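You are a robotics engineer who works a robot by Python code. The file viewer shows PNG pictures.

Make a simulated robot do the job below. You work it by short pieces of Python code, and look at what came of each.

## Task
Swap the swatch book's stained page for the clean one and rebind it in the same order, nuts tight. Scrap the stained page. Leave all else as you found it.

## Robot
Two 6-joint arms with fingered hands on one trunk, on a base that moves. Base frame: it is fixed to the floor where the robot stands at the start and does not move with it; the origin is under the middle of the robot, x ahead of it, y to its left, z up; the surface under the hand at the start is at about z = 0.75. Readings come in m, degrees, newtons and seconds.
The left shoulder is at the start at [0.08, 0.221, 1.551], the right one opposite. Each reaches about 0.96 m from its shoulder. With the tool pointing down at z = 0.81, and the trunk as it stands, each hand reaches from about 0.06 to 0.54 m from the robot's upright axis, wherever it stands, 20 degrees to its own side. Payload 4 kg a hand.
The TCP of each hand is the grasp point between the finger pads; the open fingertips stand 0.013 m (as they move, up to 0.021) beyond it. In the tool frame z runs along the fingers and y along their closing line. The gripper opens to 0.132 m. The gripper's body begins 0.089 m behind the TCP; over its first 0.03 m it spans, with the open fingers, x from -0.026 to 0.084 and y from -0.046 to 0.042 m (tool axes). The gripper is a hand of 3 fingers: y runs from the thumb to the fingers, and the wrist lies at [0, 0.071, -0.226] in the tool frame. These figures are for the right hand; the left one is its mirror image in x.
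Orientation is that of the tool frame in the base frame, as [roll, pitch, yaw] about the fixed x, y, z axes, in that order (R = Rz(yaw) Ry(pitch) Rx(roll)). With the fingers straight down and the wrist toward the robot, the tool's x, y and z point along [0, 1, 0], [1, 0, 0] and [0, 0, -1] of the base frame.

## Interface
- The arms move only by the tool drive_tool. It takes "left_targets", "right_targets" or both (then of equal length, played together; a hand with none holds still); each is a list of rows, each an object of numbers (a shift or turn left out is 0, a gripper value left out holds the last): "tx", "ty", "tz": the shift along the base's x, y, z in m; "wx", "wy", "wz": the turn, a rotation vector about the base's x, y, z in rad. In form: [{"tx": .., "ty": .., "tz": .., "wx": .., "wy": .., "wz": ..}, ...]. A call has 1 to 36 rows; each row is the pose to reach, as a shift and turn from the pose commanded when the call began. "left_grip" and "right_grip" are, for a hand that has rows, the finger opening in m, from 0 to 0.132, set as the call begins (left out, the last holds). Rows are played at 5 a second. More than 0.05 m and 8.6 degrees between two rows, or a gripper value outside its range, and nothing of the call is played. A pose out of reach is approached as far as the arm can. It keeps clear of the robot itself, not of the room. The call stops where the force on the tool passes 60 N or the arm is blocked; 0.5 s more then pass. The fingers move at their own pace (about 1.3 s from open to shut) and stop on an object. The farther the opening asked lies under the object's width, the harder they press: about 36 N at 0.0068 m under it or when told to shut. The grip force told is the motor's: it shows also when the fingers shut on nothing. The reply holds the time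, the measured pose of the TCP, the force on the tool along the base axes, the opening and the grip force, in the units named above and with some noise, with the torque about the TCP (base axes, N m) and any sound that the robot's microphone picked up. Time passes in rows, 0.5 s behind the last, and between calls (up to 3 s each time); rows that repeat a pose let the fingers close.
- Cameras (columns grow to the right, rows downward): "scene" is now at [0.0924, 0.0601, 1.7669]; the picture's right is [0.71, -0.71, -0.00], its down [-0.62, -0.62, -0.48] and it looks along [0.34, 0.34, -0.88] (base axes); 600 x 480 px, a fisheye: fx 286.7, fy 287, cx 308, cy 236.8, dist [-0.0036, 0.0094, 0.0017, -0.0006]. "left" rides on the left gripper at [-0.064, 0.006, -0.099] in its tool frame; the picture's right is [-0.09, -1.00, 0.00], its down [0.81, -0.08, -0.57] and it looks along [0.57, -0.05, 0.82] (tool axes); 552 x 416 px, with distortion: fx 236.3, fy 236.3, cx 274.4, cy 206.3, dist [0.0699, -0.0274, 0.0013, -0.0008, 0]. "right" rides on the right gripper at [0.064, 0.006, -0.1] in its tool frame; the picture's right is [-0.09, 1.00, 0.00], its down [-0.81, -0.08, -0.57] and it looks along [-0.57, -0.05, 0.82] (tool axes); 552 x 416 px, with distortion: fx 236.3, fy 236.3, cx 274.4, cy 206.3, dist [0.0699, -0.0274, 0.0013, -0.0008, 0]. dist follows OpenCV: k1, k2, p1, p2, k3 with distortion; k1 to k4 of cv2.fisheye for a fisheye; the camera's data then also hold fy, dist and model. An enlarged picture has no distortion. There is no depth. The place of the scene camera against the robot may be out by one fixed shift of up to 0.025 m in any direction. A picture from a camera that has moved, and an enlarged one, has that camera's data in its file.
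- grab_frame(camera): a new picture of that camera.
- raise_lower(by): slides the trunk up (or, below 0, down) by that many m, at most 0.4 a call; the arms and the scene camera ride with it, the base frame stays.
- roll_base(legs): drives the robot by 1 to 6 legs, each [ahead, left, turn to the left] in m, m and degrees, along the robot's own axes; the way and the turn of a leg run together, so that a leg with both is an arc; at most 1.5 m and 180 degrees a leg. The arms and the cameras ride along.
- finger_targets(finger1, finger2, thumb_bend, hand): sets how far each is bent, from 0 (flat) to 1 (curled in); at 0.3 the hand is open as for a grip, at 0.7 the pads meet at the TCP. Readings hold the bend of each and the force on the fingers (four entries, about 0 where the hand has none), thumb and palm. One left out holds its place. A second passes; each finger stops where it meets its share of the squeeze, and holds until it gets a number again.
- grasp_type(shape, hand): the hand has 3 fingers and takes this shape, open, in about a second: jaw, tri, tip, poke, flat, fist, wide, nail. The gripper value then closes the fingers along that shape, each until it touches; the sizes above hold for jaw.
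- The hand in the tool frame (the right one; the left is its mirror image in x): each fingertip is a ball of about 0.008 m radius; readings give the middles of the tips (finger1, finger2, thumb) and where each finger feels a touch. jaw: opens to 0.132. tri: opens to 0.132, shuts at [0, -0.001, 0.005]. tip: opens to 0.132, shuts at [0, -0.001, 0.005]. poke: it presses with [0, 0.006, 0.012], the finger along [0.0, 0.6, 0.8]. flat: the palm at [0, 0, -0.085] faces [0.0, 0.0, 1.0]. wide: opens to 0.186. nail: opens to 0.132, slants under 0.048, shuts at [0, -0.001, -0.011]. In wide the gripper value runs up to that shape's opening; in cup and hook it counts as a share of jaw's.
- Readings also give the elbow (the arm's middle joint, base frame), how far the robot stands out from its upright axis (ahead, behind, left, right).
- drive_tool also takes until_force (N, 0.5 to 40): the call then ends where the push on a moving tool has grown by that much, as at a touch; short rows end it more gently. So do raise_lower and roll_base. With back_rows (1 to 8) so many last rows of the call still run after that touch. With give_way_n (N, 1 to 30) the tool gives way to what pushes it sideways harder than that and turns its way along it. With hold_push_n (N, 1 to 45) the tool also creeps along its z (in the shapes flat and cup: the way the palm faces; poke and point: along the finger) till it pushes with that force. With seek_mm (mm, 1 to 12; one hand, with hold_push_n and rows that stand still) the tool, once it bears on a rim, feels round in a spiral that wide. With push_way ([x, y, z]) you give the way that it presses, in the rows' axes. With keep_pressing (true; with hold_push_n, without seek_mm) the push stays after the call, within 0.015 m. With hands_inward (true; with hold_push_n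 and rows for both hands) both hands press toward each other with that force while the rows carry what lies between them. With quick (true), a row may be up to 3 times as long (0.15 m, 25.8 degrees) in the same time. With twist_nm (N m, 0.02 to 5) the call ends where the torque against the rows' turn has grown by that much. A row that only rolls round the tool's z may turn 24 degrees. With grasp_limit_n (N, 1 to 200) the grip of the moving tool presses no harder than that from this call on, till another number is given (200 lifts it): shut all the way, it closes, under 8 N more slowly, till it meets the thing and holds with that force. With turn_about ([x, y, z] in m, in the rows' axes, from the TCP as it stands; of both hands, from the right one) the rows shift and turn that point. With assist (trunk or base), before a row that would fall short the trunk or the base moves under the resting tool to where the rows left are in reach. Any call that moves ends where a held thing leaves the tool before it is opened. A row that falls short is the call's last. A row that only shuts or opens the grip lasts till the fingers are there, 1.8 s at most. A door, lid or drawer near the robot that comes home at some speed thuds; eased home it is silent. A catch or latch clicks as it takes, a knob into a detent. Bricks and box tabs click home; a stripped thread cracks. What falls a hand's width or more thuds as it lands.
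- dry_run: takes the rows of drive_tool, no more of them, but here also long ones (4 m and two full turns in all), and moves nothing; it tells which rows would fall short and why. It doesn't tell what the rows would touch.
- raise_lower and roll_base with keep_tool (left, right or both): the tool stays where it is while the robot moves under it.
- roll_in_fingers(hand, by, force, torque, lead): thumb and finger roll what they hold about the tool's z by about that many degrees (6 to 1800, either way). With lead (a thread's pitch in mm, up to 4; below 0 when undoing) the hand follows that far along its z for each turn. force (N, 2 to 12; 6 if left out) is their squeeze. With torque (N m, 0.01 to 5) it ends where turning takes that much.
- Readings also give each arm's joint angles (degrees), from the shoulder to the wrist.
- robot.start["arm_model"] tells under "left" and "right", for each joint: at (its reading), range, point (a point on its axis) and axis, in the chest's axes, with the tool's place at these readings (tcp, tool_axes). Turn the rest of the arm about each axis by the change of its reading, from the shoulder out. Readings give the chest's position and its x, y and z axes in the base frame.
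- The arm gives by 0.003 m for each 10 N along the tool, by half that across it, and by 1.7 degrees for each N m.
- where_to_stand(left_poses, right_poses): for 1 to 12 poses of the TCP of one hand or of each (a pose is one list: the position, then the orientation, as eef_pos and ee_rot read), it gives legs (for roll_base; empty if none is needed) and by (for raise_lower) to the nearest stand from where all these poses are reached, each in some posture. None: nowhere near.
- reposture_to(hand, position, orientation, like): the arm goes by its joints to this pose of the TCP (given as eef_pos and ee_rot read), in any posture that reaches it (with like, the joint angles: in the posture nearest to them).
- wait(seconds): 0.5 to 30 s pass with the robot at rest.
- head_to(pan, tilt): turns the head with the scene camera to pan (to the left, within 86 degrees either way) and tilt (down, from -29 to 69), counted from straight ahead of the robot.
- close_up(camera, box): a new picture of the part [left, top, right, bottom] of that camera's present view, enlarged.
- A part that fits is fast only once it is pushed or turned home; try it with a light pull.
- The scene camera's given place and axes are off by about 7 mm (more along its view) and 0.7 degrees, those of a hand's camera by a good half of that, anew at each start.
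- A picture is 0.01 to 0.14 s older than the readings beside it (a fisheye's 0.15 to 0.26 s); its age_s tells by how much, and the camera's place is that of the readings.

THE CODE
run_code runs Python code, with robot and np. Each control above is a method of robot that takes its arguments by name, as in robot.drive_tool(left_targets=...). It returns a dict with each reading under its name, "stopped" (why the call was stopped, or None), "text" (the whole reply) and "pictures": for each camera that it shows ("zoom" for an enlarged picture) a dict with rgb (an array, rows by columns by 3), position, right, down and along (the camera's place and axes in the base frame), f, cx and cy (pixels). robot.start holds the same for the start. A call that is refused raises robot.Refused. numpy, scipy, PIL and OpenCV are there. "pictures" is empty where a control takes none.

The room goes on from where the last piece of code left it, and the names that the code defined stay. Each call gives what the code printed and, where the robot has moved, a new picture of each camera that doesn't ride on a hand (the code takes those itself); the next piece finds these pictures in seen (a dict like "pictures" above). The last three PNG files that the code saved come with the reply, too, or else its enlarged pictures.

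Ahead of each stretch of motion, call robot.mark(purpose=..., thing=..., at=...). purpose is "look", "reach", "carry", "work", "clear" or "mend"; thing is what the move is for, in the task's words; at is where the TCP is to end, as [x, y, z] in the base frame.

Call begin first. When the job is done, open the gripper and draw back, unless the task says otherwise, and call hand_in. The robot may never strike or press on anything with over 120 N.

Request:
begin()

```text
The code runs in /workdir/runs/start0.
t: 0.0
left_eef_pos: [0.4005, 0.5066, 0.8998]
left_ee_rot: [-179.8, 0.1, 90.0]
left_wrist_force: [0.6, 0.0, 0.7]
left_ft_torque: [0.01, 0.0, 0.01]
left_grip_width: 0.1322
left_finger_force: 0.1
left_shape: jaw
left_bend: [0.3, 0.3, 0.3]
left_finger forces: [0.1, 0.0, 0.1, 0.0, 0.1, 0.0]
left_fingertips: [[-0.0121, 0.0745, 0.0044], [0.0118, 0.0745, 0.0053], [0.0, -0.0754, 0.0028]]
left_joint angles: [36.2, 17.0, 0.0, 66.6, -24.8, -115.3, -40.5]
left_elbow: [0.2005, 0.3082, 1.2051]
right_eef_pos: [0.5632, 0.0805, 0.996]
right_ee_rot: [-180.0, 0.1, 90.0]
right_wrist_force: [0.4, 0.3, 0.9]
right_ft_torque: [0.01, 0.01, -0.02]
right_grip_width: 0.1318
right_finger_force: 0.1
right_shape: jaw
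right_bend: [0.3, 0.3, 0.3]
right_finger forces: [0.0, 0.1, 0.0, 0.0, 0.0, 0.0]
right_fingertips: [[0.0121, 0.0735, 0.0061], [-0.0129, 0.0741, 0.0057], [0.0004, -0.0747, 0.0038]]
right_joint angles: [-28.7, 45.6, 0.0, 35.3, 20.0, -115.7, 31.7]
right_elbow: [0.3375, -0.0808, 1.3166]
trunk travel left (down, up): [-0.804, 0.036]
robot x, y, heading: [0.0023, -0.001, -0.3]
stands out: [0.699, 0.29, 0.563, 0.316]
chest position: [0.0042, 0.0016, 1.5509]
chest axes: [[1.0, 0.0, -0.0028], [0.0, 1.0, -0.0016], [0.0028, 0.0016, 1.0]]
head pan, tilt: [45.0, 61.3]
at 0 s; pictures: scene
```

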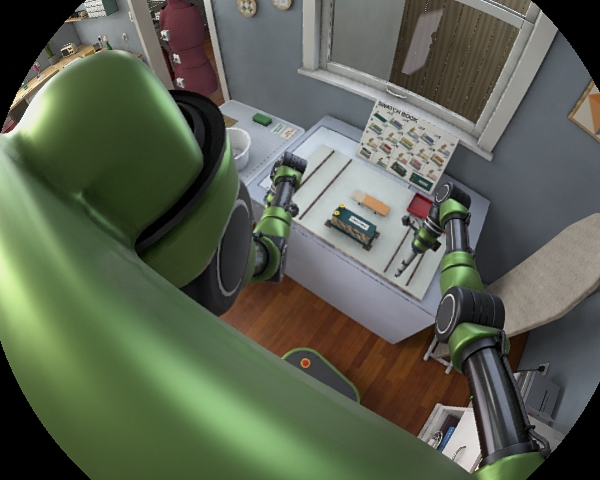

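```python
import json
print({k:(v if k not in('pictures',) else None) for k,v in robot.start.items() if k!='text'})
from PIL import Image
def save(p,name):
    Image.fromarray(np.asarray(p['rgb']).astype(np.uint8)).save(name)
r=robot.close_up(camera='scene',box=[355,95,465,195]); save(r['pictures']['zoom'],'a.png'); print({k:v for k,v in r['pictures']['zoom'].items() if k!='rgb'}, r['pictures']['zoom']['rgb'].shape)
r=robot.close_up(camera='scene',box=[315,175,415,255]); save(r['pictures']['zoom'],'b.png')
r=robot.close_up(camera='scene',box=[200,90,500,330]); save(r['pictures']['zoom'],'c.png')
```

```text
{'stopped': None, 't': 0.0, 'left_eef_pos': [0.4005, 0.5066, 0.8998], 'left_ee_rot': [-179.8, 0.1, 90.0], 'left_wrist_force': [0.6, 0.0, 0.7], 'left_ft_torque': [0.01, 0.0, 0.01], 'left_grip_width': 0.1322, 'left_finger_force': 0.1, 'left_shape': 'jaw', 'left_bend': [0.3, 0.3, 0.3], 'left_finger forces': [0.1, 0.0, 0.1, 0.0, 0.1, 0.0], 'left_fingertips': [[-0.0121, 0.0745, 0.0044], [0.0118, 0.0745, 0.0053], [0.0, -0.0754, 0.0028]], 'left_joint angles': [36.2, 17.0, 0.0, 66.6, -24.8, -115.3, -40.5], 'left_elbow': [0.2005, 0.3082, 1.2051], 'right_eef_pos': [0.5632, 0.0805, 0.996], 'right_ee_rot': [-180.0, 0.1, 90.0], 'right_wrist_force': [0.4, 0.3, 0.9], 'right_ft_torque': [0.01, 0.01, -0.02], 'right_grip_width': 0.1318, 'right_finger_force': 0.1, 'right_shape': 'jaw', 'right_bend': [0.3, 0.3, 0.3], 'right_finger forces': [0.0, 0.1, 0.0, 0.0, 0.0, 0.0], 'right_fingertips': [[0.0121, 0.0735, 0.0061], [-0.0129, 0.0741, 0.0057], [0.0004, -0.0747, 0.0038]], 'right_joint angles': [-28.7, 45.6, 0.0, 35.3, 20.0, -115.7, 31.7], 'right_elbow': [0.3375, -0.0808, 1.3166], 'trunk travel left (down, up)': [-0.804, 0.036], 'robot x, y, heading': [0.0023, -0.001, -0.3], 'stands out':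 [0.699, 0.29, 0.563, 0.316], 'chest position': [0.0042, 0.0016, 1.5509], 'chest axes': [[1.0, 0.0, -0.0028], [0.0, 1.0, -0.0016], [0.0028, 0.0016, 1.0]], 'head pan, tilt': [45.0, 61.3], 'pictures': None, 'arm_model': {'left': {'at': [36.23, 16.98, 0.0, 66.56, -24.84, -115.3, -40.51], 'range': [[-107.0, 107.0], [-66.0, 124.0], [0.0, 0.0], [2.0, 147.0], [-164.0, 164.0], [-115.0, 115.0], [-172.0, 172.0]], 'point': [[0.0754, 0.2182, 0.1043], [0.0757, 0.2184, 0.0007], [0.1025, 0.238, -0.1068], [0.1942, 0.3051, -0.3464], [0.2787, 0.3669, -0.3961], [0.4652, 0.5035, -0.4215], [0.4204, 0.5037, -0.4754]], 'axis': [[-0.0028, -0.0016, 1.0], [0.591, -0.8067, 0.0004], [0.0, 0.0, 0.0], [0.591, -0.8067, 0.0004], [-0.8019, -0.5874, 0.1094], [0.4993, -0.7594, -0.4172], [0.6393, -0.0021, 0.769]], 'slides': [False, False, False, False, False, False, False], 'tcp': [0.3955, 0.5041, -0.6475], 'tool_axes': [[0.0003, 1.0, 0.0025], [1.0, -0.0003, 0.0046], [0.0046, 0.0025, -1.0]]}, 'right': {'at': [-28.66, 45.6, 0.0, 35.26, 19.98, -115.71, 31.69], 'range': [[-107.0, 107.0], [-66.0, 124.0], [0.0, 0.0], [2.0, 147.0], [-164.0, 164.0], [-115.0, 115.0], [-172.0, 172.0]], 'point': [[0.0754, -0.2234, 0.1036], [0.0757, -0.2233, 0.0], [0.1464, -0.1846, -0.0785], [0.3347, -0.0817, -0.2343], [0.4244, -0.0327, -0.2888], [0.626, 0.0775, -0.325], [0.5812, 0.0776, -0.3789]], 'axis': [[0.0028, 0.0016, -1.0], [0.4796, -0.8775, 0.0], [0.0, 0.0, 0.0], [0.4796, -0.8775, 0.0], [0.8668, 0.4737, -0.1557], [0.404, -0.8502, -0.3376], [-0.6393, 0.0015, -0.7689]], 'slides': [False, False, False, False, False, False, False], 'tcp': [0.5563, 0.078, -0.551], 'tool_axes': [[-0.0001, 1.0, 0.002], [1.0, 0.0001, 0.0045], [0.0045, 0.002, -1.0]]}}}
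{'position': array([0.0924, 0.0601, 1.7669]), 'right': array([ 0.7066, -0.7076, -0.0009]), 'down': array([-0.6217, -0.6203, -0.4782]), 'along': array([ 0.3378,  0.3384, -0.8783]), 'f': 1183.8, 'cx': -197.5, 'cy': 747.3, 'age_s': 0.218} (600, 600, 3)
at 0 s; pictures: a.png, b.png, c.png
```

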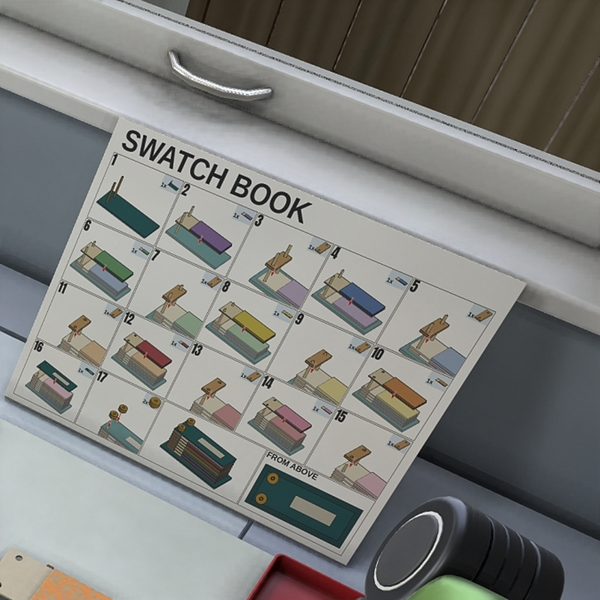

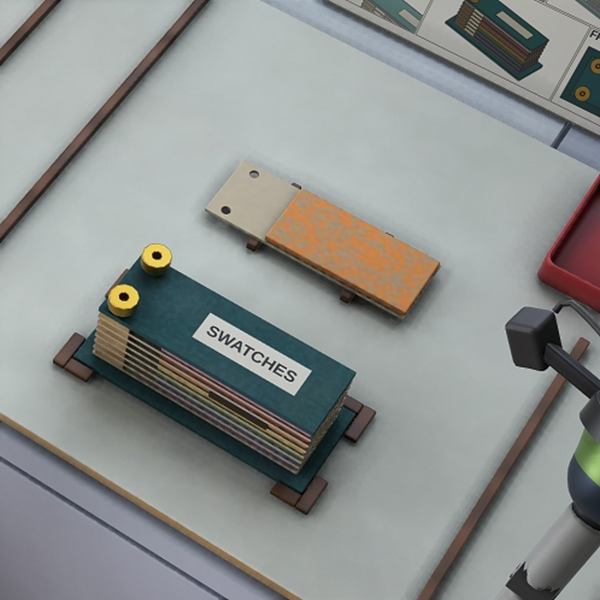

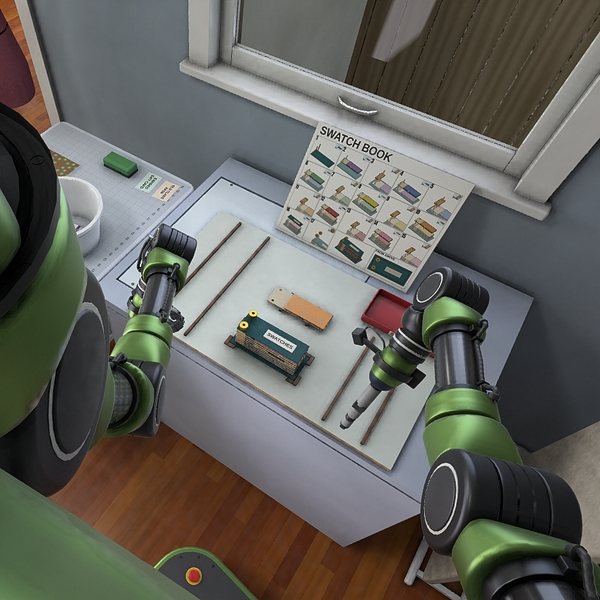

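```python
r=robot.close_up(camera='scene',box=[358,105,418,165]); save(r['pictures']['zoom'],'a.png')
r=robot.close_up(camera='scene',box=[395,125,455,185]); save(r['pictures']['zoom'],'b.png')
r=robot.close_up(camera='scene',box=[322,196,382,256]); save(r['pictures']['zoom'],'c.png')
```

```text
at 0 s; pictures: a.png, b.png, c.png
```

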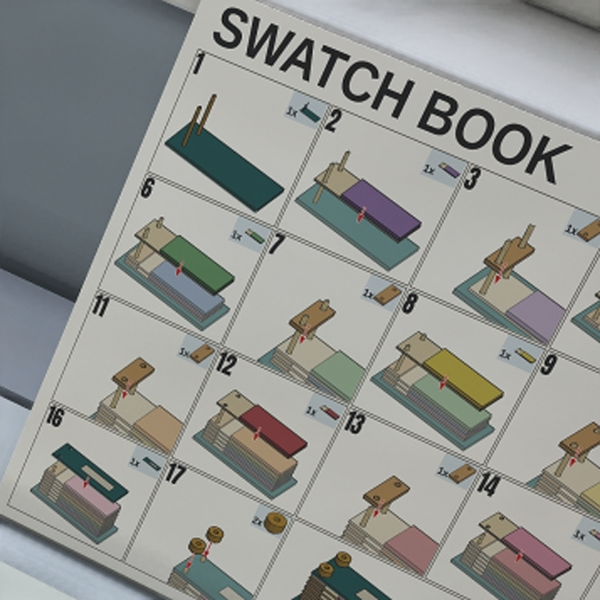

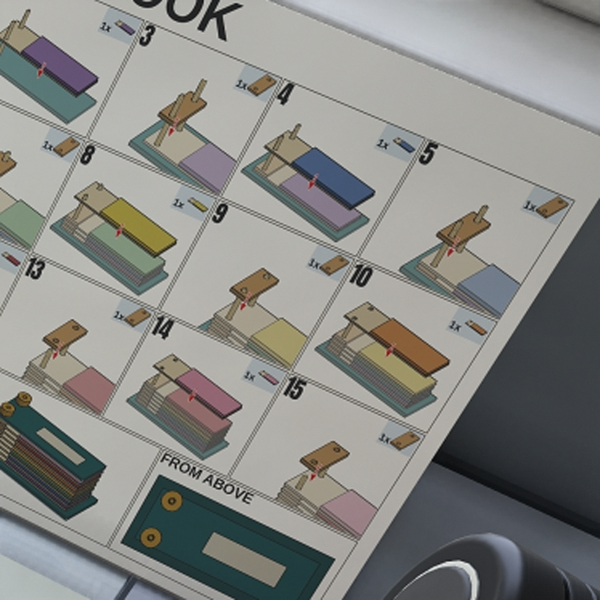

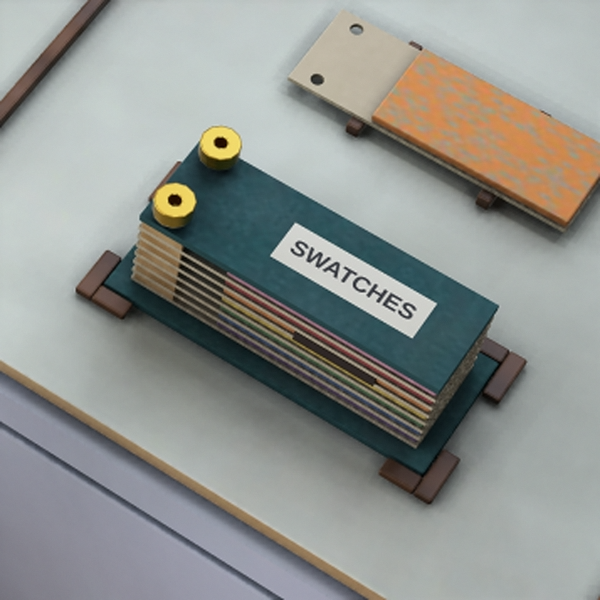

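```python
r=robot.close_up(camera='scene',box=[215,90,315,190]); save(r['pictures']['zoom'],'a.png')
r=robot.close_up(camera='scene',box=[380,170,500,290]); save(r['pictures']['zoom'],'b.png')
r=robot.close_up(camera='scene',box=[380,280,600,480]); save(r['pictures']['zoom'],'c.png')
```

```text
at 0 s; pictures: a.png, b.png, c.png
```

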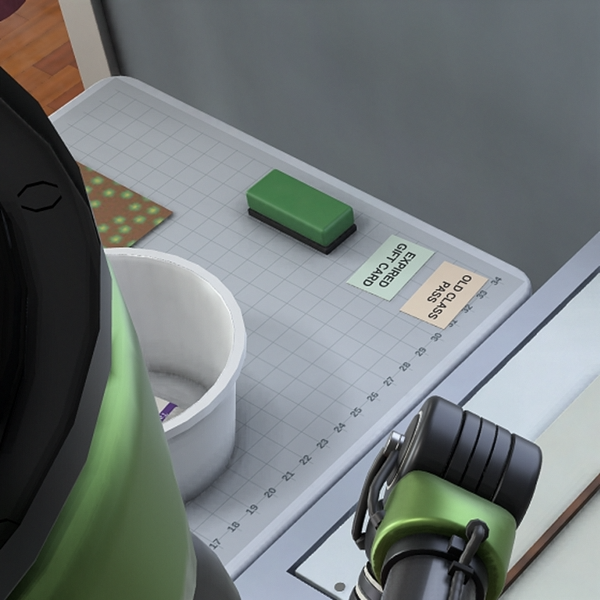

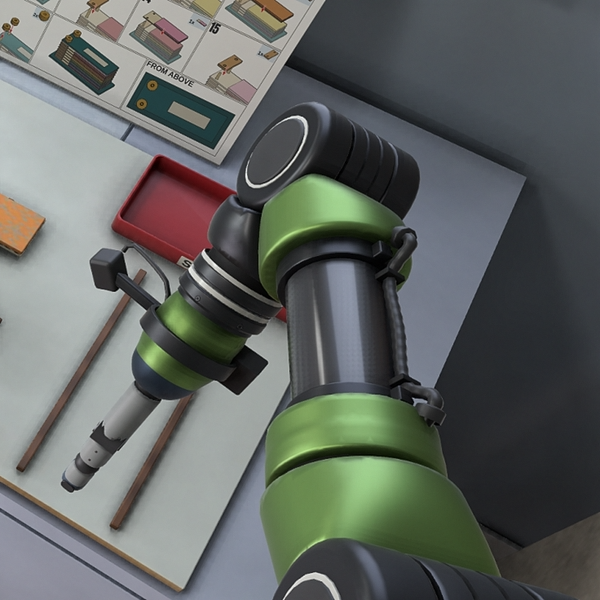

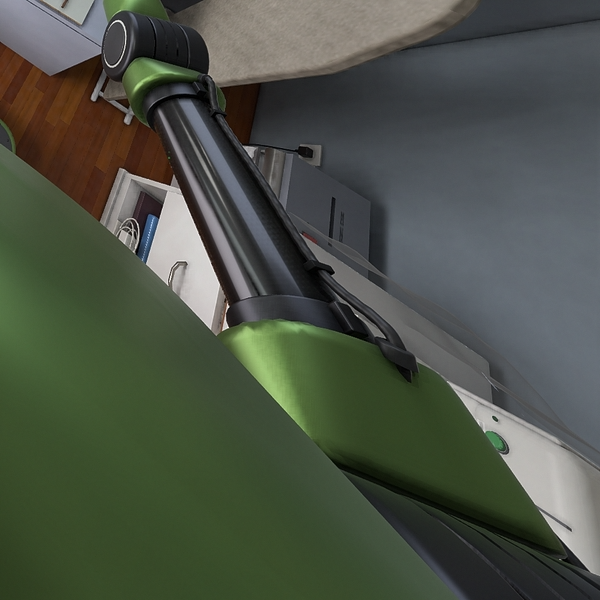

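```python
L0=robot.grab_frame(camera='left')['pictures']['left']; R0=robot.grab_frame(camera='right')['pictures']['right']
save(L0,'a.png'); save(R0,'b.png')
for p in (L0,R0): print({k:v for k,v in p.items() if k!='rgb'})
print({k:v for k,v in robot.start['pictures']['scene'].items() if k!='rgb'})
```

```text
{'position': array([0.4068, 0.444 , 0.998 ]), 'right': array([-0.9958, -0.0918,  0.0015]), 'down': array([-0.0744,  0.8155,  0.5739]), 'along': array([-0.0539,  0.5713, -0.8189]), 'f': 236.3, 'cx': 274.4, 'cy': 206.3, 'fy': 236.3, 'dist': array([ 0.0699, -0.0274,  0.0013, -0.0008,  0.    ]), 'model': 'radial', 'age_s': 0.022}
{'position': array([0.5672, 0.1458, 1.0948]), 'right': array([ 0.9955, -0.0944, -0.0012]), 'down': array([-0.0765, -0.8141,  0.5756]), 'along': array([-0.0553, -0.573 , -0.8178]), 'f': 236.3, 'cx': 274.4, 'cy': 206.3, 'fy': 236.3, 'dist': array([ 0.0699, -0.0274,  0.0013, -0.0008,  0.    ]), 'model': 'radial', 'age_s': 0.049}
{'position': array([0.0924, 0.0601, 1.7669]), 'right': array([ 0.7066, -0.7076, -0.0009]), 'down': array([-0.6217, -0.6203, -0.4782]), 'along': array([ 0.3378,  0.3384, -0.8783]), 'f': 286.7, 'cx': 308.0, 'cy': 236.8, 'fy': 287.0, 'dist': array([-0.0036,  0.0094,  0.0017, -0.0006]), 'model': 'fisheye', 'age_s': 0.218}
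at 0 s; pictures: a.png, b.png
```

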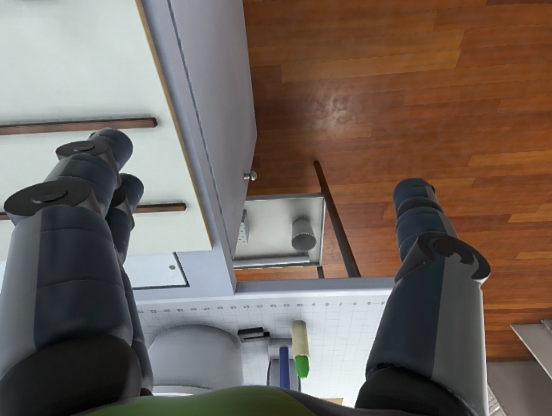

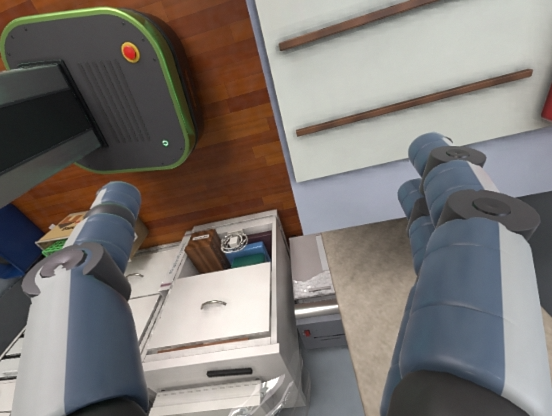

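```python
import cv2
from scipy.spatial.transform import Rotation as Rot
from PIL import ImageDraw
def proj(p,P):
    P=np.atleast_2d(np.asarray(P,float)); d=P-p['position']
    x=d@p['right']; y=d@p['down']; z=d@p['along']
    m=p.get('model'); fy=p.get('fy',p['f'])
    if m=='fisheye':
        r=np.hypot(x,y); th=np.arctan2(r,z); k=p['dist']
        td=th*(1+k[0]*th**2+k[1]*th**4+k[2]*th**6+k[3]*th**8)
        s=td/np.maximum(r,1e-9); a=x*s;b=y*s
    else:
        a=x/z;b=y/z
        if m=='radial':
            k1,k2,p1,p2,k3=p['dist']; r2=a*a+b*b; s=1+k1*r2+k2*r2**2+k3*r2**3
            a,b=a*s+2*p1*a*b+p2*(r2+2*a*a), b*s+p1*(r2+2*b*b)+2*p2*a*b
    return np.stack([p['f']*a+p['cx'],fy*b+p['cy']],-1)
def ray(p,u,v):
    m=p.get('model'); fy=p.get('fy',p['f'])
    K=np.array([[p['f'],0,p['cx']],[0,fy,p['cy']],[0,0,1.]])
    pt=np.array([[[u,v]]],float)
    if m=='fisheye': a,b=cv2.fisheye.undistortPoints(pt,K,np.array(p['dist']))[0,0]
    elif m=='radial': a,b=cv2.undistortPoints(pt,K,np.array(p['dist']))[0,0]
    else: a,b=(u-p['cx'])/p['f'],(v-p['cy'])/fy
    d=a*p['right']+b*p['down']+p['along']; return d/np.linalg.norm(d)
def onz(p,u,v,z):
    d=ray(p,u,v); return p['position']+d*(z-p['position'][2])/d[2]
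def tri(obs):
    A=np.zeros((3,3));b=np.zeros(3)
    for p,u,v in obs:
        d=ray(p,u,v);M=np.eye(3)-np.outer(d,d);A+=M;b+=M@p['position']
    X=np.linalg.solve(A,b); return X,[np.round(proj(p,X)[0]-[u,v],1) for p,u,v in obs]
def ortho(p,z,x0,x1,y0,y1,res,name=None,grid=0.05):
    xs=np.arange(x1,x0,-res); ys=np.arange(y1,y0,-res)
    X,Y=np.meshgrid(xs,ys,indexing='ij'); P=np.stack([X.ravel(),Y.ravel(),np.full(X.size,z)],-1)
    uv=proj(p,P).reshape(X.shape+(2,)).astype(np.float32)
    im=cv2.remap(np.asarray(p['rgb']).astype(np.uint8),uv[...,0],uv[...,1],cv2.INTER_CUBIC)
    I=Image.fromarray(im)
    if grid:
        D=ImageDraw.Draw(I,'RGBA')
        for gx in np.arange(np.ceil(x0/grid)*grid,x1,grid):
            r=(x1-gx)/res; D.line([(0,r),(im.shape[1],r)],fill=(0,0,255,70)); D.text((2,r),'%.3f'%gx,fill=(255,0,0,255))
        for gy in np.arange(np.ceil(y0/grid)*grid,y1,grid):
            c=(y1-gy)/res; D.line([(c,0),(c,im.shape[0])],fill=(0,0,255,70)); D.text((c+2,2),'%.3f'%gy,fill=(255,0,0,255))
    if name: I.save(name)
    return im
def zoom(cam,box,name=None):
    p=robot.close_up(camera=cam,box=[float(b) for b in box])['pictures']['zoom']
    if name: save(p,name)
    return p
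S0=robot.grab_frame(camera='scene')['pictures']['scene']
Z0=zoom('scene',[270,125,470,325])
ortho(Z0,0.75,0.35,0.95,-0.15,0.8,0.001,'a.png')
Zb=zoom('scene',[315,175,415,255]); ortho(Zb,0.75,0.42,0.75,0.1,0.5,0.0004,'b.png',0.02)
ortho(R0,0.75,0.35,0.95,-0.2,0.3,0.001,'c.png')
```

```text
at 0 s; pictures: a.png, b.png, c.png
```

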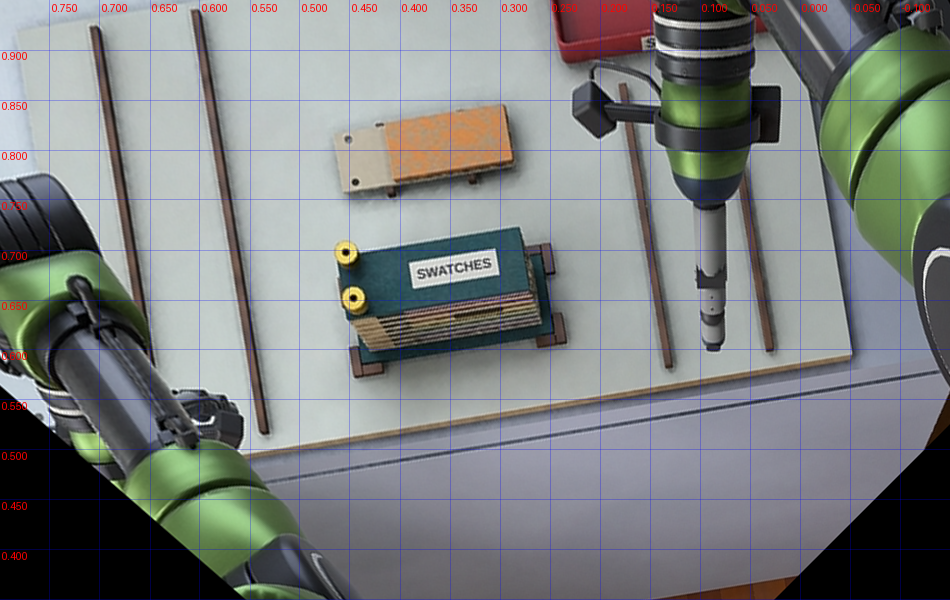

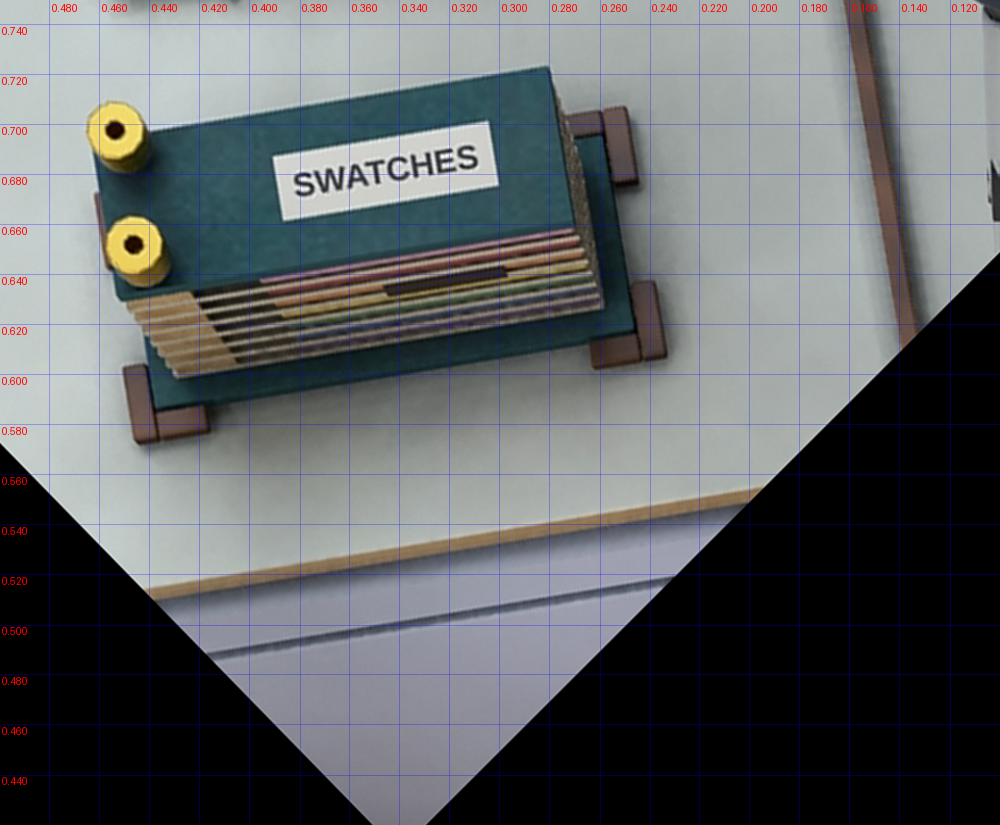

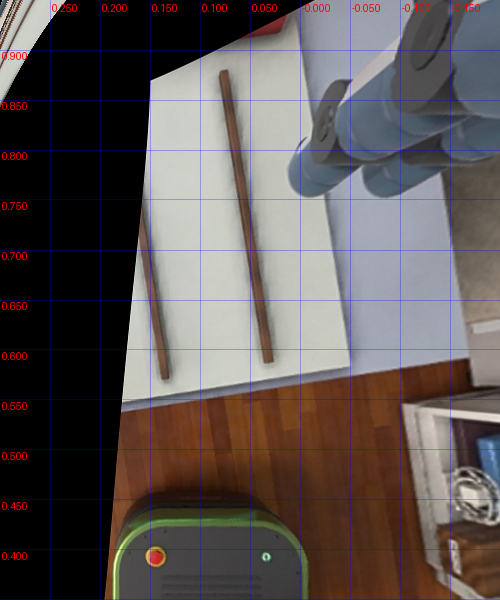

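```python
from scipy.optimize import least_squares
AM=robot.start['arm_model']
def fk(side,q):
    m=AM[side]; R=np.eye(3); t=np.zeros(3); pts=[]
    for i in range(7):
        a=np.array(m['axis'][i]); p=np.array(m['point'][i])
        pts.append(R@p+t)
        if np.linalg.norm(a)<0.5: continue
        Ri=Rot.from_rotvec(a/np.linalg.norm(a)*np.radians(q[i]-m['at'][i])).as_matrix()
        t=R@(p-Ri@p)+t; R=R@Ri
    return R@np.array(m['tcp'])+t, R@np.array(m['tool_axes']).T, pts
def Rm(rpy): return Rot.from_euler('xyz',rpy,degrees=True).as_matrix()
IDX=[0,1,3,4,5,6]
def ik(side,P,R,q0,lim=True):
    m=AM[side]; lo=np.array([m['range'][i][0] for i in IDX]);hi=np.array([m['range'][i][1] for i in IDX])
    def full(x):
        q=np.zeros(7);q[IDX]=x;return q
    def f(x):
        p,r,_=fk(side,full(x)); return np.r_[(p-P)*5,Rot.from_matrix(r@R.T).as_rotvec()]
    x0=np.clip(np.array(q0,float)[IDX],lo+0.01,hi-0.01)
    s=least_squares(f,x0,bounds=(lo,hi),xtol=1e-6,ftol=1e-8,max_nfev=60) if lim else least_squares(f,x0,max_nfev=60)
    return full(s.x),np.linalg.norm(s.fun)
np.set_printoptions(precision=4,suppress=True,linewidth=180)
for H in (1.55,1.45,1.35):
  print('chest',H)
  for yaw in (90,45,0,-45,-90,135,180):
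    out=[]
    for (x,y) in ((0.47,0.0),(0.47,0.25),(0.63,0.0),(0.65,0.25)):
        q,e=ik('left',np.array([x,y,0.83-H]),Rm([180,0,yaw]),AM['left']['at'])
        out.append(str(np.round(q[IDX]).astype(int))+('' if e<2e-3 else ' X%.2f'%e))
    print(yaw,' | '.join(out))
# base extent
for uv in ((197,100),(192,150),(185,75),(110,10),(130,170)): print(onz(R0,*uv,0.2),onz(R0,*uv,0.1))
```

```text
chest 1.55
90 [-25  32  29  16 -98  22] | [   4   19   51   -3 -110   -4] | [-20  45  12  13 -81  15] X0.37 | [  3  45  12  -2 -84  -2] X0.32
45 [-31  35  24  -9 -98 -12] | [  -2   14   57  -26 -102  -41] | [-24  45  12 -13 -81 -16] X0.36 | [ -1  44  12 -26 -78 -33] X0.27
0 [-36  24  43 -31 -93 -48] | [ -6   6  69 -40 -82 -76] | [-27  44  12 -36 -69 -46] X0.27 | [ -3  42  12 -45 -61 -61] X0.14
-45 [-38  13  60 -42 -72 -84] | [  -3   -3   79  -37  -53 -115] | [-28  42  12 -52 -49 -74] X0.14 | [ -2  41  12 -53 -36 -93]
-90 [ -34    5   70  -31  -45 -129] | [   1   -6   82   -9  -35 -172] X0.11 | [ -24   41   12  -46  -21 -117] X0.02 | [   1   30   33   -9  -23 -172] X0.08
135 [-21  21  48  36 -88  58] | [  10   16   55   22 -105   34] | [-16  44  12  36 -70  44] X0.28 | [  7  44  12  23 -79  29] X0.28
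180 [-21  10  64  42 -64  95] | [ 14   8  67  39 -87  69] | [-16  42  12  51 -50  72] X0.14 | [  9  43  12  43 -64  57] X0.16
chest 1.45
90 [ -26   21   62   19 -115   31] X0.14 | [   4    7   81   -3 -115   -5] X0.28 | [-19  53  12  13 -96  17] X0.17 | [  3  52  12  -2 -99  -3] X0.12
45 [ -31   25   55  -10 -115  -17] X0.19 | [  -2    8   82  -29 -115  -51] X0.08 | [-24  53  12 -13 -96 -19] X0.16 | [ -2  51  12 -26 -92 -38] X0.06
0 [ -36   17   71  -33 -111  -59] | [ -6   2  90 -40 -96 -87] | [-28  52  12 -35 -83 -52] X0.06 | [ -4  36  41 -40 -83 -79]
-45 [-38   9  83 -40 -87 -96] | [  -3   -6   99  -31  -67 -126] | [-28  35  43 -41 -70 -95] | [  -2   24   61  -33  -60 -122]
-90 [ -34    1   91  -24  -60 -140] | [   0   -9  102   -8  -52 -172] X0.14 | [ -24   25   59  -21  -49 -147] | [   1   20   67   -8  -46 -172] X0.12
135 [ -21   15   74   37 -105   71] | [   9    8   82   25 -115   43] X0.14 | [-16  52  12  34 -84  51] X0.07 | [  7  52  12  23 -94  33] X0.07
180 [-21   6  86  38 -78 107] | [  15    4   88   39 -101   80] | [-15  35  42  41 -71  93] | [ 10  38  37  40 -85  73]
chest 1.35
90 [ -27   10   92   22 -115   39] X0.44 | [   4   -4  106   -3 -115   -6] X0.54 | [ -19   60   12   13 -110   20] X0.01 | [   3   58   15   -2 -115   -3] X0.03
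45 [ -30    8   93  -12 -115  -22] X0.50 | [   0    1  104  -33 -115  -62] X0.32 | [ -24   60   12  -14 -109  -21] X0.01 | [  -2   44   42  -29 -115  -50] X0.03
0 [ -35   13   91  -37 -115  -71] X0.18 | [  -6    3  106  -42 -108  -98] | [ -28   43   45  -36 -106  -67] | [ -4  32  65 -40 -98 -91]
-45 [ -38    9   98  -40  -99 -107] | [  -3   -4  114  -29  -82 -135] | [ -28   31   66  -38  -85 -108] | [  -2   23   79  -29  -75 -132]
-90 [ -34    3  107  -22  -76 -147] | [  -1   -8  117   -8  -69 -172] X0.17 | [ -24   24   77  -17  -65 -154] | [   1   19   84   -7  -63 -172] X0.15
135 [ -21   14   91   41 -115   82] X0.05 | [   8    0  105   28 -115   52] X0.39 | [ -16   44   44   36 -107   65] | [   7   48   34   26 -115   42] X0.05
180 [-21   7 101  37 -92 117] | [  15    5  104   43 -114   92] | [-15  32  65  39 -86 106] | [  10   33   62   40 -101   86]
[ 0.2821 -0.0065  0.2   ] [ 0.2502 -0.0236  0.1   ]
[ 0.2101 -0.1814  0.2   ] [ 0.1702 -0.2179  0.1   ]
[0.2654 0.0697 0.2   ] [0.2316 0.0612 0.1   ]
[0.1061 0.2437 0.2   ] [0.0546 0.2547 0.1   ]
[-0.0645 -0.2443  0.2   ] [-0.1351 -0.2879  0.1   ]
at 0 s; pictures: none, as the robot has not moved
```

```python
Zc=zoom('scene',[270,200,450,380],'a.png')
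Zk=zoom('scene',[326,200,376,250],'b.png')
print(Zk['f'])
# table heading from the mat's edge and rails
a=np.array([0.42+0.33-598*0.0004,0.5-150*0.0004]); b=np.array([0.75-490*0.0004,0.5-760*0.0004])
print(np.degrees(np.arctan2(b[0]-a[0],a[1]-b[1])))
for uv in ((393,343),(340,309),(287,276)): print(onz(S0,*uv,0.0))
# mat near right corner, rails' ends
Zr=zoom('scene',[370,225,450,305],'c.png')
```

```text
2238.3
10.040126298636629
[ 0.6134 -0.1665  0.    ]
[0.5478 0.2315 0.    ]
[0.4667 0.6314 0.    ]
at 0 s; pictures: a.png, b.png, c.png
```

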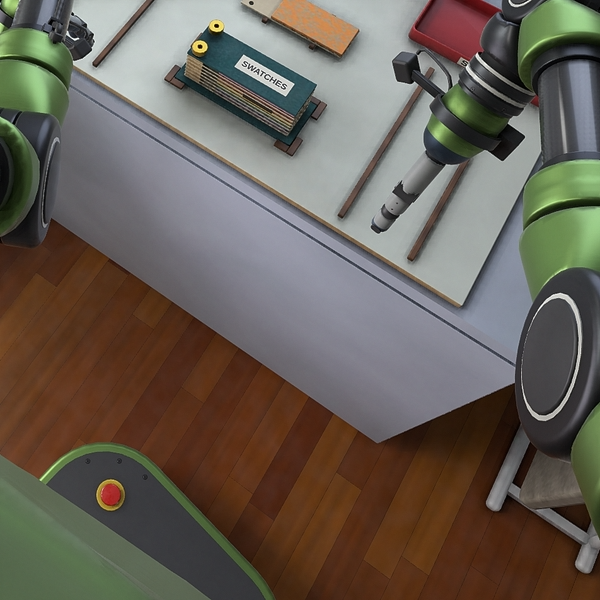

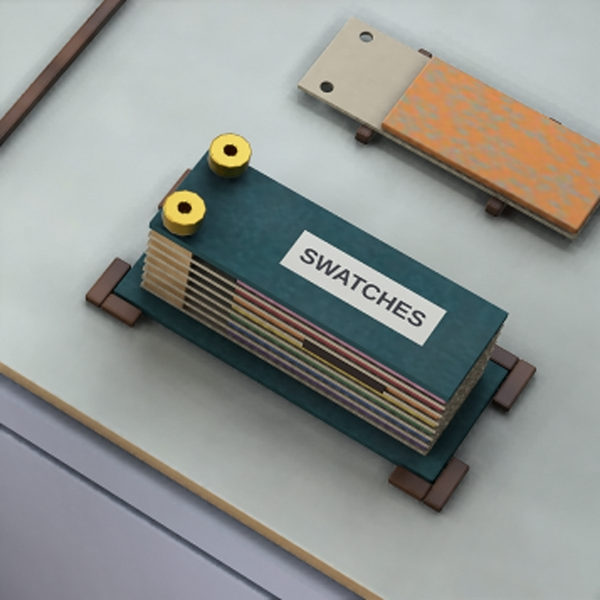

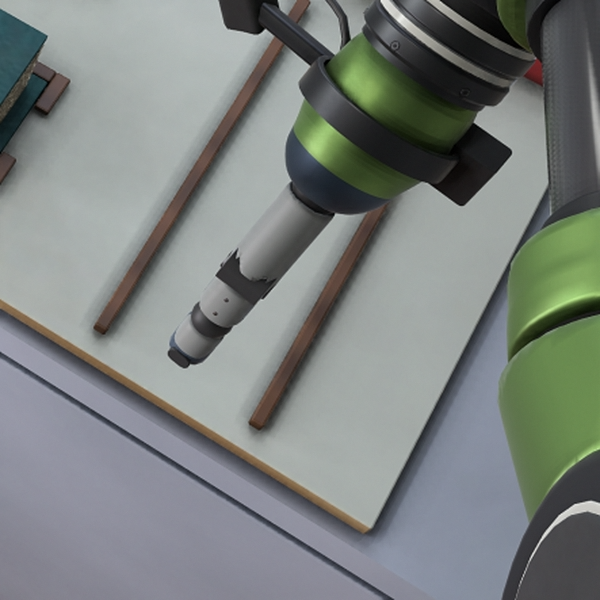

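```python
TH=np.radians(10.0)
U=np.array([np.cos(TH),np.sin(TH),0]);V=np.array([-np.sin(TH),np.cos(TH),0]);Zv=np.array([0,0,1.])
def T(u,v,z): return u*U+v*V+z*Zv
def toT(P): P=np.asarray(P); return np.array([P@U,P@V,P[2]])
qR=[-0,25,0,59,21,-49,147]; qL=[-4,10,0,80,-40,-90,-85]
pts={'book':(0.693,0.25,0.80),'bookhi':(0.693,0.25,0.87),'spacer':(0.693,0.305,0.80),'clean':(0.853,0.25,0.765),'cleanhi':(0.853,0.25,0.86),'rail0':(0.62,0.0,0.765),'rail0hi':(0.62,0.0,0.86),'rail2':(0.86,0.0,0.765),'tray':(0.96,-0.01,0.77),'trayhi':(0.96,-0.01,0.85)}
for ur,vr,H in ((0.20,0.03,1.42),(0.20,0.03,1.38),(0.20,0.05,1.38),(0.2,0.05,1.34)):
    print(ur,vr,H)
    for k,(u,v,z) in pts.items():
        q,e=ik('right',np.array([u-ur,v-vr,z-H]),Rm([180,0,-90]),qR); print('  ',k,np.round(q[IDX]),round(e,3))
    for yaw in (30,0,-30,-60,150,180,210):
        o=[]
        for P in ((0.674,0.305,0.82),(0.674,0.305,0.90),(0.66,0.42,0.76)):
            q,e=ik('left',np.array([P[0]-ur,P[1]-vr,P[2]-H]),Rm([180,0,yaw]),qL if yaw<90 else [10,8,0,70,39,-87,70]); o.append(str(np.round(q[IDX]))+' %.2f'%e)
        print('   L',yaw,*o)
```

```text
0.2 0.03 1.42
   book [-39.  49.   2.  37. -10. 172.] 0.633
   bookhi [-35.  21.  67.  25. -41. 172.] 0.816
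   spacer [-43.  49.   2.  42.  -2. 172.] 0.622
   clean [-40.  49.  12. 129.  29.  79.] 0.31
   cleanhi [-32.  58.   2.  30. -12. 172.] 0.523
   rail0 [-16. -12.  95.  19. -39. 172.] 0.452
   rail0hi [-15. -14. 112.  17. -54. 172.] 0.505
   rail2 [-14.  50.   2.  18. -14. 172.] 0.268
   tray [-12.  53.   2.  17.  -8. 172.] 0.279
   trayhi [-12.  59.   2.  16. -19. 172.] 0.238
   L 30 [  -1.    8.   87.  -37. -113.  -69.] 0.00 [   0.    5.  102.  -40. -115.  -78.] 0.15 [ 15.   9.  75. -38. -95. -75.] 0.00
   L 0 [ -2.   2.  93. -40. -96. -92.] 0.00 [  -2.    4.  105.  -42. -106. -101.] 0.00 [ 15.   3.  83. -40. -77. -99.] 0.00
   L -30 [  -1.   -3.   99.  -35.  -77. -117.] 0.00 [  -1.   -2.  111.  -34.  -88. -125.] 0.00 [  18.   -2.   88.  -31.  -59. -128.] 0.00
   L -60 [   4.   -7.  103.  -19.  -61. -150.] 0.00 [   4.   -5.  115.  -17.  -74. -154.] 0.00 [  23.   -4.   91.   -6.  -47. -170.] 0.00
   L 150 [  14.    8.   85.   31. -115.   56.] 0.10 [  13.    3.  103.   34. -115.   64.] 0.30 [  29.   17.   64.   22. -115.   34.] 0.01
   L 180 [  18.    5.   90.   39. -105.   80.] 0.00 [  18.    6.  102.   43. -115.   89.] 0.01 [  32.   12.   71.   34. -105.   60.] 0.00
   L 210 [ 18.  -0.  96.  39. -87. 103.] 0.00 [ 18.   1. 108.  39. -97. 112.] 0.00 [ 34.   7.  78.  40. -89.  84.] 0.00
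0.2 0.03 1.38
   book [-35.  24.  57.  28. -35. 172.] 0.785
   bookhi [-36.  21.  76.  21. -50. 172.] 0.851
   spacer [-42.  53.   2.  39. -11. 172.] 0.687
   clean [-33.  53.   2.  33.  -4. 172.] 0.504
   cleanhi [-31.  61.   2.  28. -18. 172.] 0.552
   rail0 [-15. -13. 103.  18. -45. 172.] 0.475
   rail0hi [-15. -13. 119.  16. -60. 172.] 0.527
   rail2 [-13.  28.  52.  14. -40. 172.] 0.346
   tray [-12.  56.   2.  16. -13. 172.] 0.241
   trayhi [-11.  63.   2.  15. -26. 172.] 0.26
   L 30 [  -0.    7.   94.  -38. -115.  -73.] 0.06 [   1.    4.  109.  -41. -115.  -82.] 0.23 [  15.    8.   83.  -39. -101.  -79.] 0.00
   L 0 [  -2.    3.  100.  -41. -101.  -97.] 0.00 [  -2.    5.  110.  -43. -111. -106.] 0.00 [  15.    2.   90.  -39.  -83. -103.] 0.00
   L -30 [  -1.   -3.  106.  -34.  -83. -121.] 0.00 [  -1.    0.  116.  -34.  -94. -129.] 0.00 [  18.   -3.   96.  -29.  -64. -132.] 0.00
   L -60 [   4.   -7.  110.  -18.  -67. -152.] 0.00 [   4.   -4.  120.  -17.  -81. -156.] 0.00 [  23.   -5.   98.   -6.  -54. -171.] 0.00
   L 150 [  14.    5.   94.   33. -115.   60.] 0.20 [  13.    1.  110.   36. -115.   68.] 0.38 [  28.   13.   74.   23. -115.   39.] 0.15
   L 180 [  18.    6.   96.   41. -111.   84.] 0.00 [  17.    6.  109.   44. -115.   94.] 0.09 [  32.   11.   79.   35. -110.   65.] 0.00
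   L 210 [ 18.   0. 103.  39. -92. 107.] 0.00 [  18.    3.  113.   40. -103.  116.] 0.00 [ 34.   6.  86.  40. -94.  88.] 0.00
0.2 0.05 1.38
   book [-34.  19.  65.  26. -37. 172.] 0.771
   bookhi [-35.  18.  81.  20. -51. 172.] 0.832
   spacer [-40.  53.   2.  37. -14. 172.] 0.694
   clean [-31.  53.   2.  31.  -5. 172.] 0.48
   cleanhi [-30.  62.   2.  27. -21. 172.] 0.542
   rail0 [-13. -14. 104.  17. -46. 172.] 0.436
   rail0hi [-13. -14. 120.  15. -61. 172.] 0.485
   rail2 [-11.  27.  55.  13. -41. 172.] 0.322
   tray [-11.  56.   2.  15. -14. 172.] 0.217
   trayhi [-10.  63.   2.  14. -27. 172.] 0.243
   L 30 [  -3.    6.   95.  -37. -115.  -71.] 0.09 [  -2.    3.  109.  -40. -115.  -80.] 0.26 [  12.    7.   84.  -39. -103.  -77.] 0.00
   L 0 [  -5.    3.  100.  -41. -103.  -94.] 0.00 [  -5.    6.  110.  -44. -113. -104.] 0.00 [  12.    2.   91.  -39.  -85. -101.] 0.00
   L -30 [  -4.   -3.  106.  -35.  -84. -118.] 0.00 [  -4.    0.  116.  -35.  -95. -126.] 0.00 [  14.   -3.   96.  -30.  -66. -129.] 0.00
   L -60 [   0.   -7.  110.  -20.  -69. -149.] 0.00 [   0.   -4.  120.  -19.  -81. -153.] 0.00 [  20.   -6.   99.   -8.  -54. -167.] 0.00
   L 150 [  11.    5.   95.   34. -115.   62.] 0.18 [  11.    2.  110.   37. -115.   71.] 0.36 [  26.   11.   77.   24. -115.   41.] 0.14
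   L 180 [  15.    5.   97.   41. -109.   86.] 0.00 [  15.    6.  109.   44. -115.   96.] 0.06 [  30.   10.   81.   36. -110.   67.] 0.00
   L 210 [ 15.  -1. 104.  38. -91. 110.] 0.00 [  15.    2.  114.   39. -101.  118.] 0.00 [ 31.   4.  88.  40. -93.  90.] 0.00
0.2 0.05 1.34
   book [-34.  18.  75.  23. -45. 172.] 0.808
   bookhi [-36.  20.  87.  14. -61. 172.] 0.858
   spacer [-39.  57.   2.  34. -24. 172.] 0.762
   clean [-30.  57.   2.  30. -11. 172.] 0.498
   cleanhi [-29.  65.   2.  25. -27. 172.] 0.579
   rail0 [-13. -15. 111.  17. -52. 172.] 0.456
   rail0hi [-13. -13. 126.  14. -68. 172.] 0.506
   rail2 [-11.  25.  65.  12. -49. 172.] 0.344
   tray [-10.  60.   2.  15. -20. 172.] 0.217
   trayhi [-10.  47.  42.  10. -50. 172.] 0.306
   L 30 [  -2.    4.  103.  -39. -115.  -76.] 0.18 [  -2.    3.  116.  -42. -115.  -84.] 0.34 [  12.    7.   91.  -40. -108.  -82.] 0.00
   L 0 [  -5.    4.  105.  -42. -108.  -99.] 0.00 [  -5.    7.  115.  -45. -115. -109.] 0.04 [  12.    2.   98.  -39.  -90. -105.] 0.00
   L -30 [  -4.   -1.  111.  -35.  -90. -122.] 0.00 [  -4.    3.  121.  -36. -101. -130.] 0.00 [  14.   -3.  103.  -29.  -72. -132.] 0.00
   L -60 [   0.   -6.  115.  -19.  -75. -151.] 0.00 [   0.   -1.  125.  -19.  -88. -156.] 0.00 [  20.   -6.  106.   -8.  -61. -168.] 0.00
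   L 150 [  11.    3.  103.   35. -115.   67.] 0.27 [  11.    1.  116.   39. -115.   74.] 0.44 [  25.    7.   87.   25. -115.   45.] 0.25
   L 180 [  15.    6.  103.   43. -114.   91.] 0.00 [  15.    6.  115.   46. -115.  101.] 0.14 [  30.    9.   88.   38. -115.   71.] 0.00
   L 210 [ 15.   0. 109.  39. -96. 114.] 0.00 [  15.    5.  118.   40. -106.  123.] 0.00 [ 31.   4.  95.  40. -98.  95.] 0.00
at 0 s; pictures: none, as the robot has not moved
```

```python
qR=[-30,25,0,59,-25,-49,-135]
for ur,vr,H in ((0.20,0.03,1.42),(0.20,0.03,1.38),(0.20,0.06,1.40)):
    print(ur,vr,H)
    for k,(u,v,z) in pts.items():
        q,e=ik('right',np.array([u-ur,v-vr,z-H]),Rm([180,0,-90]),qR); print('  ',k,np.round(q[IDX]),round(e,3),np.round(fk('right',q)[2][3]+[ur,vr,H],2),np.round(fk('right',q)[2][5]+[ur,vr,H],2))
```

```text
0.2 0.03 1.42
   book [ -52.   32.   47.  -36.  -58. -114.] 0.0 [ 0.42 -0.01  1.12] [0.62 0.25 1.03]
   bookhi [ -52.   30.   64.  -33.  -70. -123.] 0.0 [ 0.41 -0.02  1.11] [0.62 0.25 1.1 ]
   spacer [-55.  51.  12. -46. -47. -98.] 0.011 [0.46 0.07 1.21] [0.62 0.3  1.03]
   clean [ -40.   49.   12.  -51.  -29. -101.] 0.31 [0.51 0.01 1.21] [0.73 0.19 1.01]
   cleanhi [ -41.   57.   12.  -40.  -39. -114.] 0.115 [0.53 0.03 1.25] [0.76 0.23 1.09]
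   rail0 [ -35.   -7.   94.  -27.  -56. -136.] 0.0 [ 0.27 -0.2   1.04] [0.55 0.   0.99]
   rail0hi [ -35.   -7.  110.  -23.  -71. -143.] 0.0 [ 0.27 -0.2   1.04] [0.55 0.   1.09]
   rail2 [ -21.   32.   42.  -22.  -38. -146.] 0.0 [ 0.49 -0.11  1.12] [0.79 0.   0.99]
   tray [ -16.   49.   12.  -31.  -19. -138.] 0.194 [ 0.57 -0.11  1.2 ] [ 0.84 -0.03  1.01]
   trayhi [ -17.   56.   12.  -21.  -30. -148.] 0.023 [ 0.59 -0.1   1.24] [ 0.88 -0.01  1.08]
0.2 0.03 1.38
   book [ -52.   30.   58.  -34.  -65. -120.] 0.0 [ 0.41 -0.02  1.08] [0.62 0.25 1.03]
   bookhi [ -52.   30.   70.  -32.  -75. -127.] 0.0 [ 0.41 -0.02  1.07] [0.62 0.25 1.1 ]
   spacer [ -55.   41.   38.  -37.  -60. -111.] 0.0 [0.43 0.03 1.13] [0.62 0.31 1.03]
   clean [ -41.   52.   12.  -45.  -33. -107.] 0.22 [0.52 0.02 1.18] [0.74 0.21 1.  ]
   cleanhi [ -41.   60.   12.  -37.  -44. -119.] 0.05 [0.54 0.03 1.23] [0.77 0.24 1.09]
   rail0 [ -35.   -7.  101.  -25.  -62. -139.] 0.0 [ 0.27 -0.2   1.  ] [0.55 0.   0.99]
   rail0hi [ -35.   -6.  116.  -22.  -77. -146.] 0.0 [ 0.28 -0.19  1.  ] [0.55 0.   1.09]
   rail2 [ -21.   29.   54.  -18.  -46. -151.] 0.0 [ 0.48 -0.12  1.07] [0.79 0.   0.99]
   tray [ -16.   52.   12.  -25.  -24. -144.] 0.103 [ 0.58 -0.1   1.18] [ 0.86 -0.02  1.  ]
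   trayhi [ -17.   49.   33.  -15.  -44. -156.] 0.0 [ 0.57 -0.11  1.16] [ 0.89 -0.01  1.08]
0.2 0.06 1.4
   book [ -50.   26.   61.  -33.  -63. -121.] 0.0 [ 0.4  -0.01  1.08] [0.62 0.25 1.03]
   bookhi [ -50.   25.   74.  -31.  -74. -128.] 0.0 [ 0.4  -0.01  1.08] [0.62 0.25 1.1 ]
   spacer [ -54.   36.   44.  -37.  -60. -113.] 0.0 [0.43 0.04 1.12] [0.62 0.31 1.03]
   clean [ -39.   51.   12.  -46.  -31. -108.] 0.199 [0.52 0.03 1.19] [0.74 0.21 1.  ]
   cleanhi [ -39.   58.   12.  -36.  -43. -120.] 0.016 [0.54 0.05 1.24] [0.78 0.25 1.09]
   rail0 [ -31.  -10.  100.  -23.  -57. -142.] 0.0 [ 0.26 -0.18  1.02] [0.55 0.   0.99]
   rail0hi [ -31.   -9.  116.  -20.  -72. -149.] 0.0 [ 0.26 -0.17  1.02] [0.55 0.   1.09]
   rail2 [ -18.   28.   52.  -17.  -43. -154.] 0.0 [ 0.47 -0.1   1.09] [0.79 0.   0.99]
   tray [ -14.   50.   12.  -24.  -21. -147.] 0.12 [ 0.58 -0.09  1.19] [ 0.86 -0.02  1.  ]
   trayhi [ -14.   48.   31.  -14.  -41. -159.] 0.0 [ 0.57 -0.09  1.18] [ 0.89 -0.01  1.08]
at 0 s; pictures: none, as the robot has not moved
```

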